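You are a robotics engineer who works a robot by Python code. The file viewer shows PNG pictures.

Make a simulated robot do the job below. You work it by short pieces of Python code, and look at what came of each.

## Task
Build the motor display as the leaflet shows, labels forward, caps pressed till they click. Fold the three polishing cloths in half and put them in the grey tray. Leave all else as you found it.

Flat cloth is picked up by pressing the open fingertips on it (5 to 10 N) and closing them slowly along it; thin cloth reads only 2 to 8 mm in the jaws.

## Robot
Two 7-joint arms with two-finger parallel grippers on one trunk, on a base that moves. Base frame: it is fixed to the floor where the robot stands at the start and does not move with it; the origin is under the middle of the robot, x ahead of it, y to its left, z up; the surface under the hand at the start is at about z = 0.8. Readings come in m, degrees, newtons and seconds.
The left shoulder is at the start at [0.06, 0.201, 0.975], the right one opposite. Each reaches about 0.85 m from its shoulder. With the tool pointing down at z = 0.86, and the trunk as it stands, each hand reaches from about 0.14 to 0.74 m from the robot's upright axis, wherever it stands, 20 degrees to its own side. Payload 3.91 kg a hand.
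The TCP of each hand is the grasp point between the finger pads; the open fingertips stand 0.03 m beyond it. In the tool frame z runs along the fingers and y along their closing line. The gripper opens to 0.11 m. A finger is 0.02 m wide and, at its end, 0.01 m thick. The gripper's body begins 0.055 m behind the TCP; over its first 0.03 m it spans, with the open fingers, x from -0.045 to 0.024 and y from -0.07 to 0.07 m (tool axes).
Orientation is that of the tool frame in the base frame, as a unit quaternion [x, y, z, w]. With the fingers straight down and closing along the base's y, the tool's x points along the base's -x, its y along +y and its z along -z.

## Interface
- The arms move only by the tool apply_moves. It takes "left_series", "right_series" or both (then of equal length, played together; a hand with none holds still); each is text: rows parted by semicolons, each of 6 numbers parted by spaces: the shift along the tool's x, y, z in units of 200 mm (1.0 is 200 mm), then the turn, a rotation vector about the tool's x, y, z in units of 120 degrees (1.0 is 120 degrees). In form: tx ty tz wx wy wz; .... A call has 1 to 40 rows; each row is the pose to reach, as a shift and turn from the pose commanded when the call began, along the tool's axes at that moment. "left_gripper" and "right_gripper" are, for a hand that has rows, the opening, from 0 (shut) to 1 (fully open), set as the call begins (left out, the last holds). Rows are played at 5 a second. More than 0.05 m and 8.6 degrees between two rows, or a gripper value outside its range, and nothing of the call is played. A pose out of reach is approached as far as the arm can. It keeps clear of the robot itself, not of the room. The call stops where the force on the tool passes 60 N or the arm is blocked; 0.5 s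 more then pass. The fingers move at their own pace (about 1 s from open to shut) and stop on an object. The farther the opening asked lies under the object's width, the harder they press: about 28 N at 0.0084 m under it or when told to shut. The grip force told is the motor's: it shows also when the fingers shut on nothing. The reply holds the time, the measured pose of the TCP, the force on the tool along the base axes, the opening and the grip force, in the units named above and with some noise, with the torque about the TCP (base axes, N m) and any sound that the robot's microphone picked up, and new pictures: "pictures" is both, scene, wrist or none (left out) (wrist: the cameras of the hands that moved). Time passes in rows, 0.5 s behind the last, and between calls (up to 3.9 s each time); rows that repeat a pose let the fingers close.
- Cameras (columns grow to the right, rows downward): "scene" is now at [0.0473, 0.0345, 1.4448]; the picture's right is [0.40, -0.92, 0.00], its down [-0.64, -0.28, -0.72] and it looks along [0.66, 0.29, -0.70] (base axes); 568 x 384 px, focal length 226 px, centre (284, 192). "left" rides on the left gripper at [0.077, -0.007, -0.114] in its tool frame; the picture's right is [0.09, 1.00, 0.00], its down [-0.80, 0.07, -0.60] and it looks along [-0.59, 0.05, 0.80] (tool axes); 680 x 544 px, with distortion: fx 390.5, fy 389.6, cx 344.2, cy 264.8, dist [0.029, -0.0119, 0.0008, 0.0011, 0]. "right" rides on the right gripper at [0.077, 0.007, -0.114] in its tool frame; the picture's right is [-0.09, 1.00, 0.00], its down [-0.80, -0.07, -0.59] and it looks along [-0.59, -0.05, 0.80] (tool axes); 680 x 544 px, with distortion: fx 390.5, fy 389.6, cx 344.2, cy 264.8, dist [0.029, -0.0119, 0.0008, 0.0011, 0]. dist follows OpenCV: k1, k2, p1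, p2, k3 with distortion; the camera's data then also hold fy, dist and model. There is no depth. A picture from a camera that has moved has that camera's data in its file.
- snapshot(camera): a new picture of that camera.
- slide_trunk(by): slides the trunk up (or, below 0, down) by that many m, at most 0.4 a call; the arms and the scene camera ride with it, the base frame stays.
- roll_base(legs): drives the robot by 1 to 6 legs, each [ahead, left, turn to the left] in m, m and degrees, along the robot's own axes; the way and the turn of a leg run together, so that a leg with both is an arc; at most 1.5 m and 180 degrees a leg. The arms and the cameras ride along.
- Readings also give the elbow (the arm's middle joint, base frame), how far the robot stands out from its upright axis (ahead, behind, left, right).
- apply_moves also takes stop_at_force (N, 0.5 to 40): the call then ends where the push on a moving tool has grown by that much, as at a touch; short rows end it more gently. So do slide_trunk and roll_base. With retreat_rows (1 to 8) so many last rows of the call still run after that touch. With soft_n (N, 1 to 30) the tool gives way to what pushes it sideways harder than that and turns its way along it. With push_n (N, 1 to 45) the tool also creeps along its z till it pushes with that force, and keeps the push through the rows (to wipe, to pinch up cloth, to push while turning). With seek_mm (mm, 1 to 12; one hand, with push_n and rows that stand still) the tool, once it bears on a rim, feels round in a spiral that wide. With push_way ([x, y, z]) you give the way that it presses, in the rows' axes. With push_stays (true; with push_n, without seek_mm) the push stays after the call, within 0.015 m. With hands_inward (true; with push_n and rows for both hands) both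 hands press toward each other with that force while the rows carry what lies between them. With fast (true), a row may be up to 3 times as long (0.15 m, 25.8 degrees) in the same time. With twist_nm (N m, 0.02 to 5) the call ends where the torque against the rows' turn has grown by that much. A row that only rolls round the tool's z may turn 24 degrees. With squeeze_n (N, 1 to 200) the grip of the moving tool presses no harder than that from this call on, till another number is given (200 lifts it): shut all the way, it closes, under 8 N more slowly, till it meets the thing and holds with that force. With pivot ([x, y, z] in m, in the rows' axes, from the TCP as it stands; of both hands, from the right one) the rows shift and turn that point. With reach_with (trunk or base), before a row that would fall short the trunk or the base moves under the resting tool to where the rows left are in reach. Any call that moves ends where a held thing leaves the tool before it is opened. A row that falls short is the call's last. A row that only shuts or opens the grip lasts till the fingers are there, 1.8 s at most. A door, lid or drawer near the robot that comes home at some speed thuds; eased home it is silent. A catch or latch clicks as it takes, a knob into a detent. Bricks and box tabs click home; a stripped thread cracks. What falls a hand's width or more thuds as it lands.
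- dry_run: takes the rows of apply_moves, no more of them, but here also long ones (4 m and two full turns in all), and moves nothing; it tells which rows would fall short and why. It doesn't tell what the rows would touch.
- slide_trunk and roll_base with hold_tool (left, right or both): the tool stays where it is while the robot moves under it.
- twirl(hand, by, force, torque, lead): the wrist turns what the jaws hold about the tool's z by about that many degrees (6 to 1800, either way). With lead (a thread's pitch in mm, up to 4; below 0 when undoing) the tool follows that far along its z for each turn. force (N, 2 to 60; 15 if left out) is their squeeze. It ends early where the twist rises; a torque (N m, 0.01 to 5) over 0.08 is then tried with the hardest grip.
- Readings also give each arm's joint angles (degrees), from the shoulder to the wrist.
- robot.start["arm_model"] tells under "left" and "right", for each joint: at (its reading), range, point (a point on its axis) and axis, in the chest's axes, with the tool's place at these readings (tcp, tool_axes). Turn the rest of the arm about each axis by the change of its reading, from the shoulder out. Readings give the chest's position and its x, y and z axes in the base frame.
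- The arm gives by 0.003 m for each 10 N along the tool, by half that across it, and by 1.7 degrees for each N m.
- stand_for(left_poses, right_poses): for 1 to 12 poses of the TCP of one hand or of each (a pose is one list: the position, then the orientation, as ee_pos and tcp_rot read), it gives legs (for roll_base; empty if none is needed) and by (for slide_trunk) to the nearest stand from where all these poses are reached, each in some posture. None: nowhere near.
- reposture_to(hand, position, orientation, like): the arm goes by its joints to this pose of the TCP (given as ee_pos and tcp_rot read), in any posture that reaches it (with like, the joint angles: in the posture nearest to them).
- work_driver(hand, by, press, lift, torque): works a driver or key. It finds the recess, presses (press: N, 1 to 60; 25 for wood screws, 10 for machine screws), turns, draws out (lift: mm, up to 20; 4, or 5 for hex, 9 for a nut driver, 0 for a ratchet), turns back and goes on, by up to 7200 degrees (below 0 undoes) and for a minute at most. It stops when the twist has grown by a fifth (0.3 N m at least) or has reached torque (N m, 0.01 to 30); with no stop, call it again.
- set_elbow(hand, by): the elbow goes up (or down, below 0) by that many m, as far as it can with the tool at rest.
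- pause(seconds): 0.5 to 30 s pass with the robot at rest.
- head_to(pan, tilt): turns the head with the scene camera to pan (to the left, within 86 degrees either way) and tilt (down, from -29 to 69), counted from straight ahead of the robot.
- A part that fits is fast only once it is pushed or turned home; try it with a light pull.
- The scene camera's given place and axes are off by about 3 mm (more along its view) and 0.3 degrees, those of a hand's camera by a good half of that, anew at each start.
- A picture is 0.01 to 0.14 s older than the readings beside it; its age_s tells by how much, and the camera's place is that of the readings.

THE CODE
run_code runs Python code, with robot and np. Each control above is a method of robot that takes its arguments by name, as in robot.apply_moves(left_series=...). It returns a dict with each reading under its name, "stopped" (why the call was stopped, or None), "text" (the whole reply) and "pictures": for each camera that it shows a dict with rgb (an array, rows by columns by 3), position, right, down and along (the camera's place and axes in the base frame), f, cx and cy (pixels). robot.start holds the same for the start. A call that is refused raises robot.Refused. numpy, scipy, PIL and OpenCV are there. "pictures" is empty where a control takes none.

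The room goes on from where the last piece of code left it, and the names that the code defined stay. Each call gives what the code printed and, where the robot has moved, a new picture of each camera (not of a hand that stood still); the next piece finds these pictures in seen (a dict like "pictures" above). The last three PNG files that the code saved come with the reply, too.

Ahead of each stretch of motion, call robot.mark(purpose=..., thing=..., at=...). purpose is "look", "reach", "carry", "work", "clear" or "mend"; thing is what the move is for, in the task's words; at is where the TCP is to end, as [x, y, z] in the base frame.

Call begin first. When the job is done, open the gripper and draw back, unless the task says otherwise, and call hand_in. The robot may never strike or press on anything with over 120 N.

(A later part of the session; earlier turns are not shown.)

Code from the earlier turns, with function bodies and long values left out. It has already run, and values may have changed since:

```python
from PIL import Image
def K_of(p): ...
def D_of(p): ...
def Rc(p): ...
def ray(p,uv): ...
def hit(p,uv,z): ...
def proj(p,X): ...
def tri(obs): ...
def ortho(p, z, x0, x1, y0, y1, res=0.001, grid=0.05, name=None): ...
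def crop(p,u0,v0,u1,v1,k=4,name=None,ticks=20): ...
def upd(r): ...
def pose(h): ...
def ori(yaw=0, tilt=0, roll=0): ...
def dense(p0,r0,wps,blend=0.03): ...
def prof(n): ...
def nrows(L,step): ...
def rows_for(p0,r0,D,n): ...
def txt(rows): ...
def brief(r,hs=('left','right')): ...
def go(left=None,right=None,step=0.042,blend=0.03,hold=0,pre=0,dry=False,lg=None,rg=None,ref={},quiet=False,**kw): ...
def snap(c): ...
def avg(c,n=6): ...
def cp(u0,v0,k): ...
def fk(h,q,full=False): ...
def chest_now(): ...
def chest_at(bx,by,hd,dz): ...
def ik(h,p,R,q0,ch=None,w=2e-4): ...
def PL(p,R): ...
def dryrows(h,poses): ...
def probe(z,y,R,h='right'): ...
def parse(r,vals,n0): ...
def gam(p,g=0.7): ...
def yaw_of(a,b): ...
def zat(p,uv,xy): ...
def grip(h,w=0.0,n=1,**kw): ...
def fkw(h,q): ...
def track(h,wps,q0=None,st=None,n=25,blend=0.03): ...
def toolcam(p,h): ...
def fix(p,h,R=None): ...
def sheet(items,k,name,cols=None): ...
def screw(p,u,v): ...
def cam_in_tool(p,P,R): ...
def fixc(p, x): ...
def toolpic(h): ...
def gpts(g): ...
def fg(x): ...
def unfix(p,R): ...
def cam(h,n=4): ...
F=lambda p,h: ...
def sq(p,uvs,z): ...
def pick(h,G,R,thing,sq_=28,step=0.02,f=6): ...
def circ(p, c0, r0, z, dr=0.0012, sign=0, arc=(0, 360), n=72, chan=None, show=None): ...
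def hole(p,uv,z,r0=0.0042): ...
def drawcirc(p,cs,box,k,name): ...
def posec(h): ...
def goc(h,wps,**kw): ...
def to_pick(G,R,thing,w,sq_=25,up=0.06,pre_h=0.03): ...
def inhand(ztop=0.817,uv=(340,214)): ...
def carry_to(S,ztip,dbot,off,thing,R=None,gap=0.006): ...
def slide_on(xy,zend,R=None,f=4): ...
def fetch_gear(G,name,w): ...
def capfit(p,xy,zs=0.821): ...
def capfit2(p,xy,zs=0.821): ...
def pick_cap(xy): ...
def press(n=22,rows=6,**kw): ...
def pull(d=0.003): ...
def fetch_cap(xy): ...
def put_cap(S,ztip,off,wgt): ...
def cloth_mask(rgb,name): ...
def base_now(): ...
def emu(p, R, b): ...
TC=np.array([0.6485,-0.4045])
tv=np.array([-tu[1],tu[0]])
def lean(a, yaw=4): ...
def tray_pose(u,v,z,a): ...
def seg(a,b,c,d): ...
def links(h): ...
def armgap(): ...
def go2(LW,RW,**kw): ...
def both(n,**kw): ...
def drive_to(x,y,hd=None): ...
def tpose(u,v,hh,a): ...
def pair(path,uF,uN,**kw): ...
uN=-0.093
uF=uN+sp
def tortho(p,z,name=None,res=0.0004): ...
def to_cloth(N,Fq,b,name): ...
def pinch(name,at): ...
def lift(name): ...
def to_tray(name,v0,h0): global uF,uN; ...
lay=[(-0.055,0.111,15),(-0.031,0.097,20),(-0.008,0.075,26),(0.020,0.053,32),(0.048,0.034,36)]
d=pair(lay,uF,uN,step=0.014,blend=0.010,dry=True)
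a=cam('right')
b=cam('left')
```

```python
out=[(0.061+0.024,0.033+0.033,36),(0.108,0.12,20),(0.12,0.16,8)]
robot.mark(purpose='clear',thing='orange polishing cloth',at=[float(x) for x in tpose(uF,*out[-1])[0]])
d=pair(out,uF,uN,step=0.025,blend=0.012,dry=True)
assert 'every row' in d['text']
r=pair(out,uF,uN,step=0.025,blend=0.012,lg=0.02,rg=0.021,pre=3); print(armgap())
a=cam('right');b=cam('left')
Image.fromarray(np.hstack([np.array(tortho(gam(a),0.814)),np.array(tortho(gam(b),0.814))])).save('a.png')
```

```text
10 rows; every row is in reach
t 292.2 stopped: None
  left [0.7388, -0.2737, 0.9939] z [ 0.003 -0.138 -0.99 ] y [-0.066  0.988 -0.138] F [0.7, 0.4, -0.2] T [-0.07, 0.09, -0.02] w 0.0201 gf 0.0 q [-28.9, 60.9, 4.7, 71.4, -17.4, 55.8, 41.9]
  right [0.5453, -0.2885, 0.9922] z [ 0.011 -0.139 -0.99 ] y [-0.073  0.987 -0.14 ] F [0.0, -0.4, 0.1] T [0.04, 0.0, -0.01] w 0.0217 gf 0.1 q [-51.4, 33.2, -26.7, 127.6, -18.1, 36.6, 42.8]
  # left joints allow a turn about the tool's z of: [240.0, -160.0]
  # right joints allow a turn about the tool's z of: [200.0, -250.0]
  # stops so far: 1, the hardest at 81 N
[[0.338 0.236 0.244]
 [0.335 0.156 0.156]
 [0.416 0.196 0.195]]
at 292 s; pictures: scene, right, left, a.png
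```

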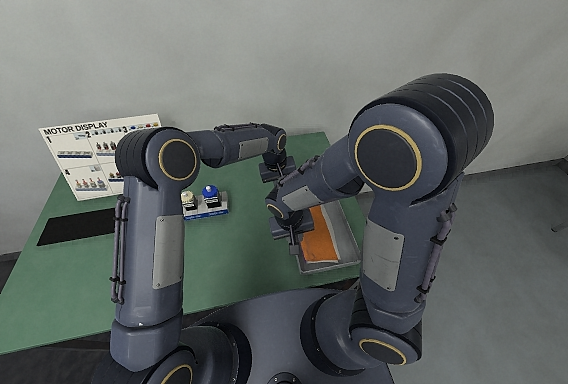

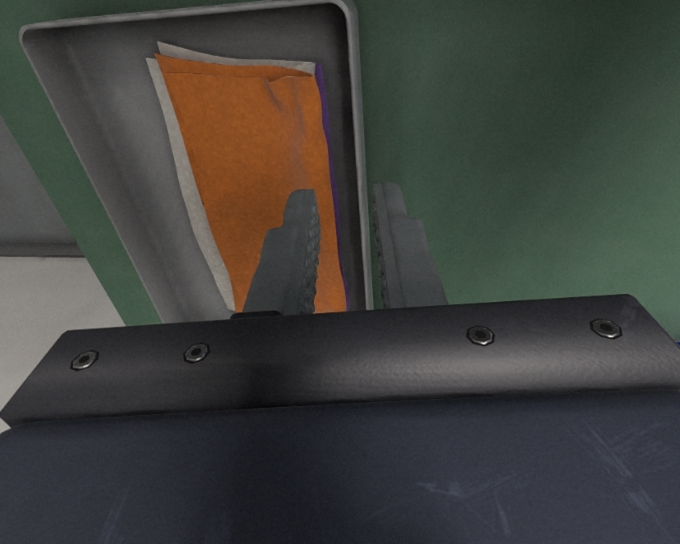

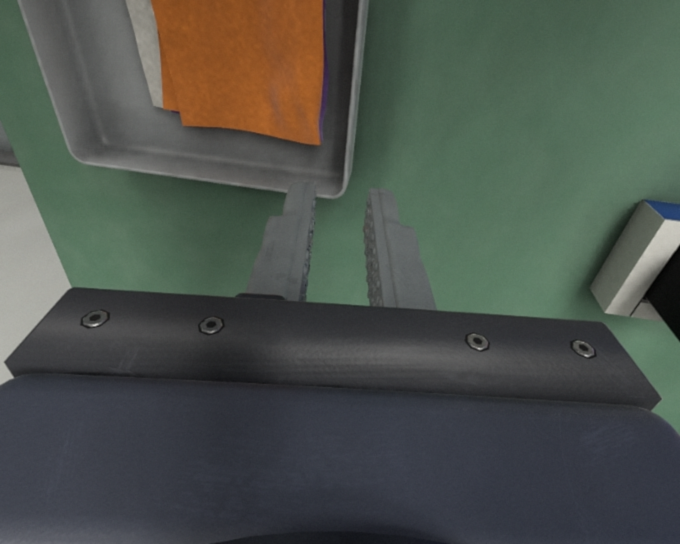

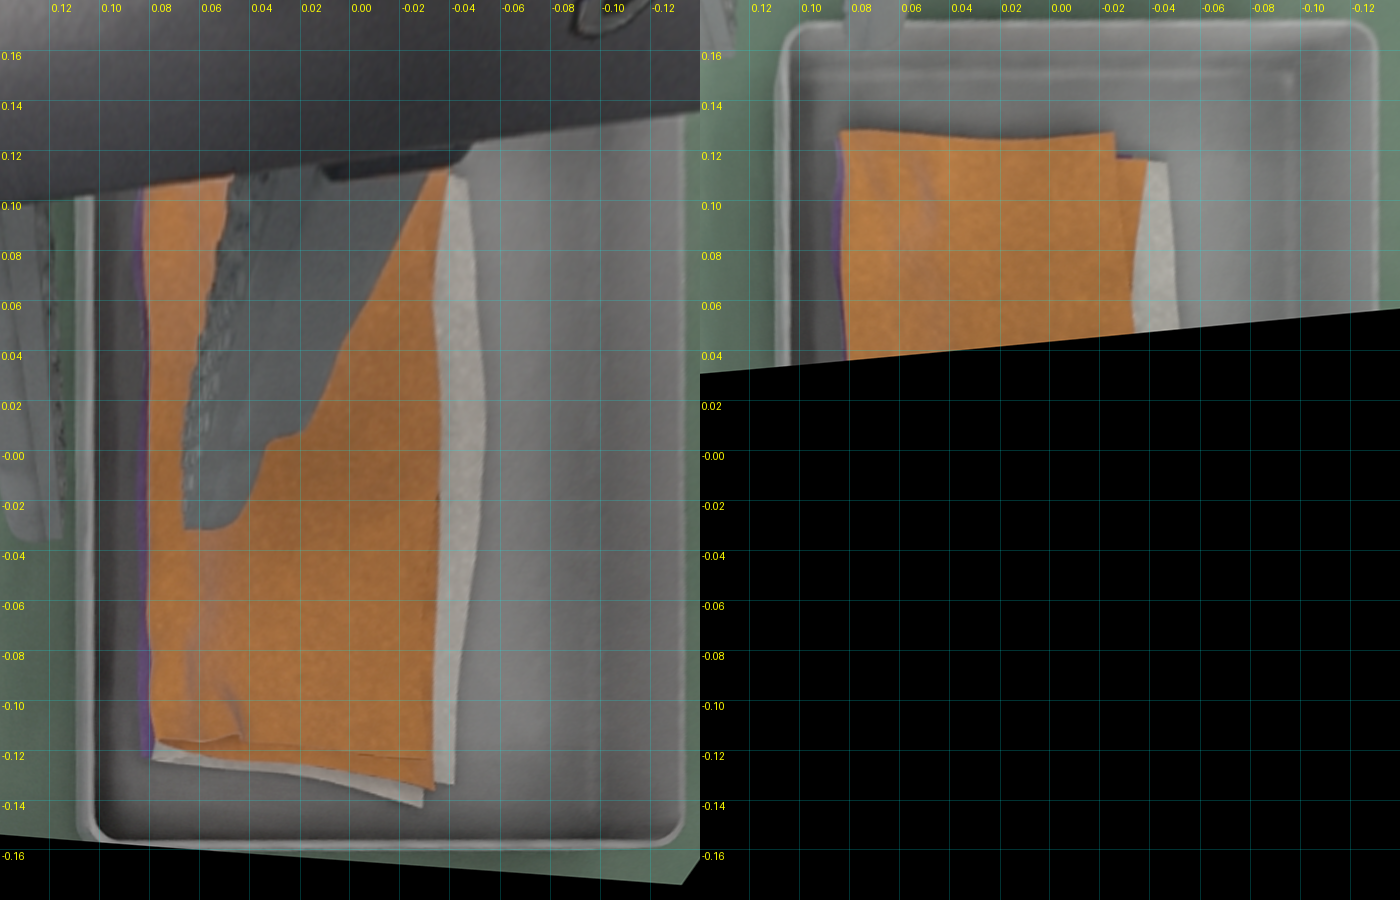

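```python
RF=ori(4.4,0)
LW=[(np.array([0.58,0.0,1.07]),RF)];RW=[(np.array([0.54,-0.46,1.07]),RF)]
d=go2(LW,RW,dry=True,step=0.04)
assert 'every row' in d['text']
robot.mark(purpose='clear',thing='hands clear of display and tray',at=[0.58,0.0,1.07])
r=go2(LW,RW,step=0.04,lg=0.11,rg=0.11); print(armgap())
s=avg('scene')
crop(s,20,100,400,300,4,'a.png',20)
a=cam('right');b=cam('left')
Image.fromarray(np.hstack([gam(b)['rgb'],gam(a)['rgb']])).save('b.png')
```

```text
10 rows; every row is in reach
t 294.9 stopped: None
  left [0.5786, 0.0003, 1.0696] z [ 0.002 -0.002 -1.   ] y [-0.078  0.997 -0.002] F [0.9, 0.4, 0.1] T [-0.05, 0.12, -0.01] w 0.1098 gf 0.1 q [-14.1, 14.5, -3.5, 118.1, -23.6, 53.4, 25.9]
  right [0.5396, -0.4599, 1.0701] z [-0.004 -0.002 -1.   ] y [-0.07   0.998 -0.002] F [-0.1, -0.1, -0.1] T [-0.01, -0.01, -0.01] w 0.1098 gf 0.0 q [-34.9, -2.1, -39.3, 129.6, -26.9, 53.7, 12.5]
  # left joints allow a turn about the tool's z of: [210.0, -230.0]
  # right joints allow a turn about the tool's z of: [160.0, -180.0]
  # stops so far: 1, the hardest at 81 N
[[0.403 0.54  0.529]
 [0.511 0.462 0.462]
 [0.495 0.462 0.462]]
at 295 s; pictures: scene, right, left, a.png, b.png
```

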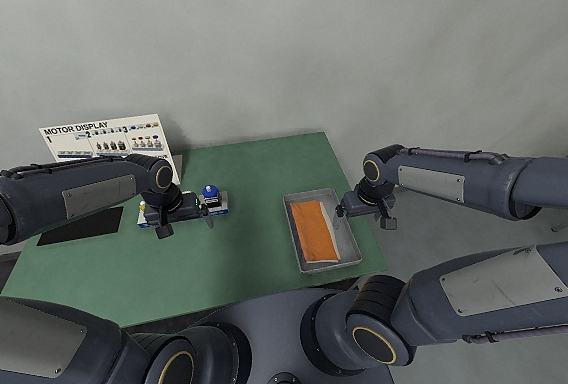

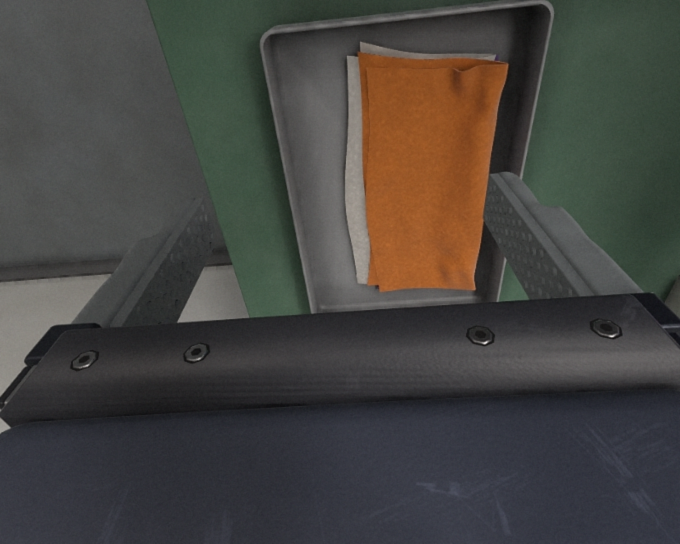

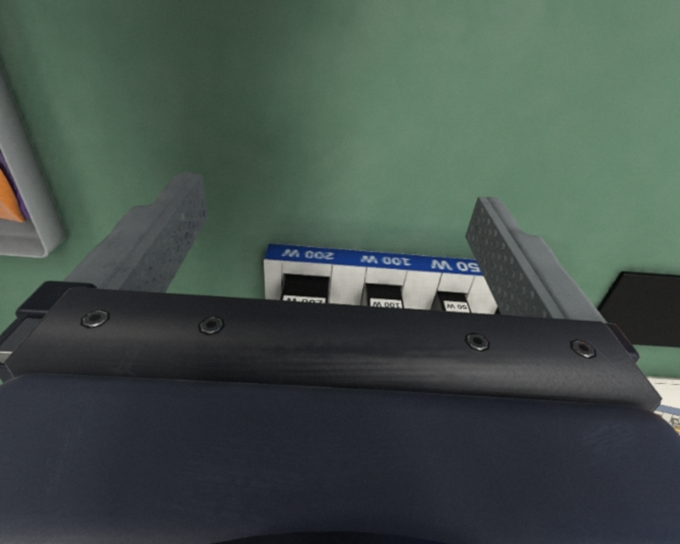

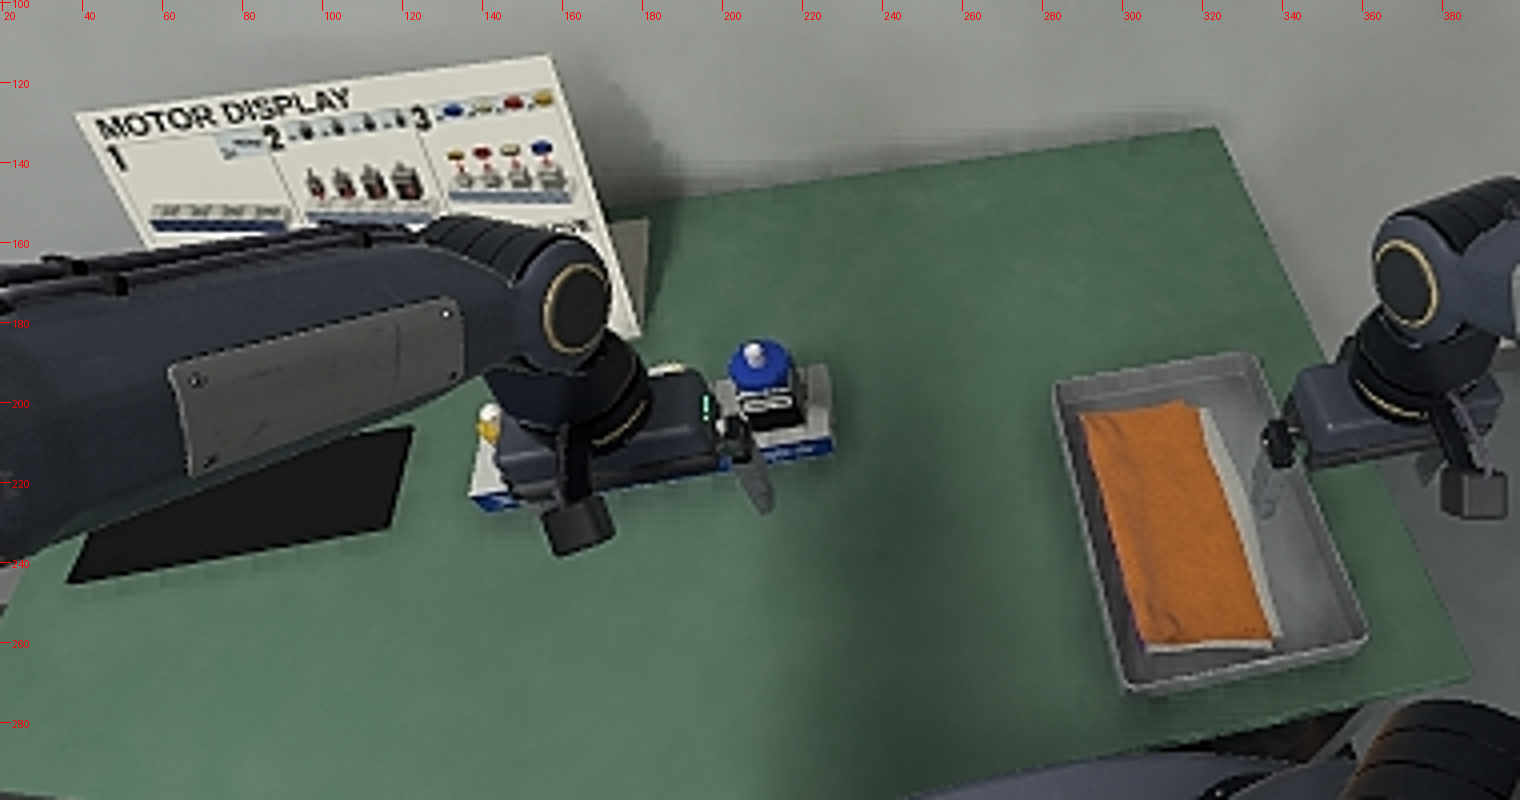

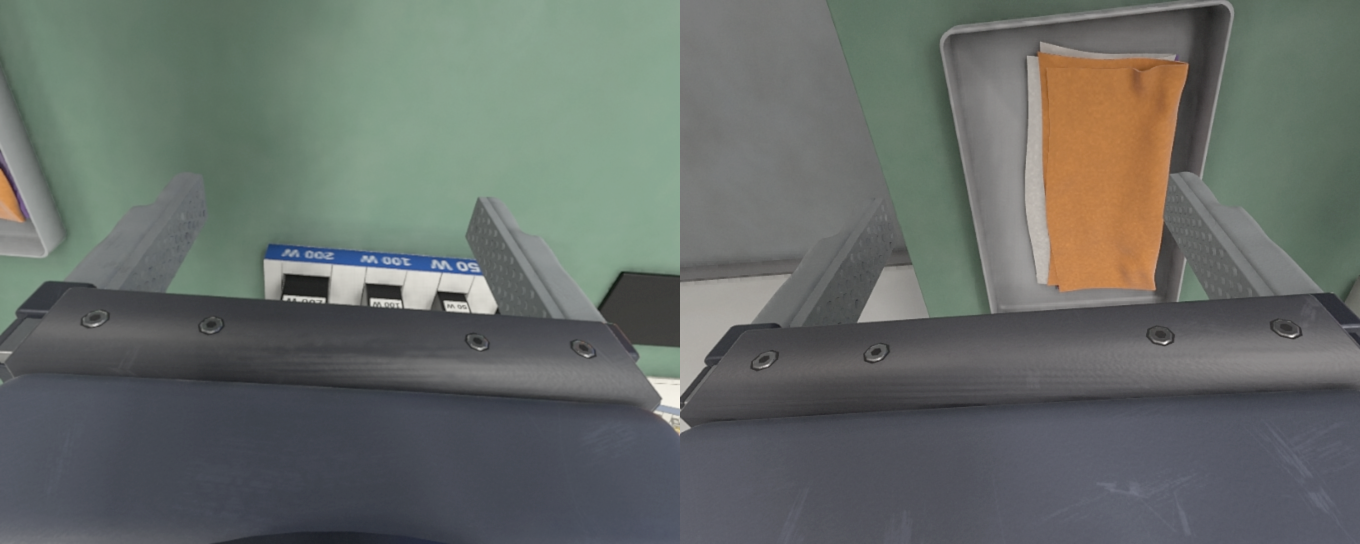

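Request:
hand_in()

```text
Handed in.
```

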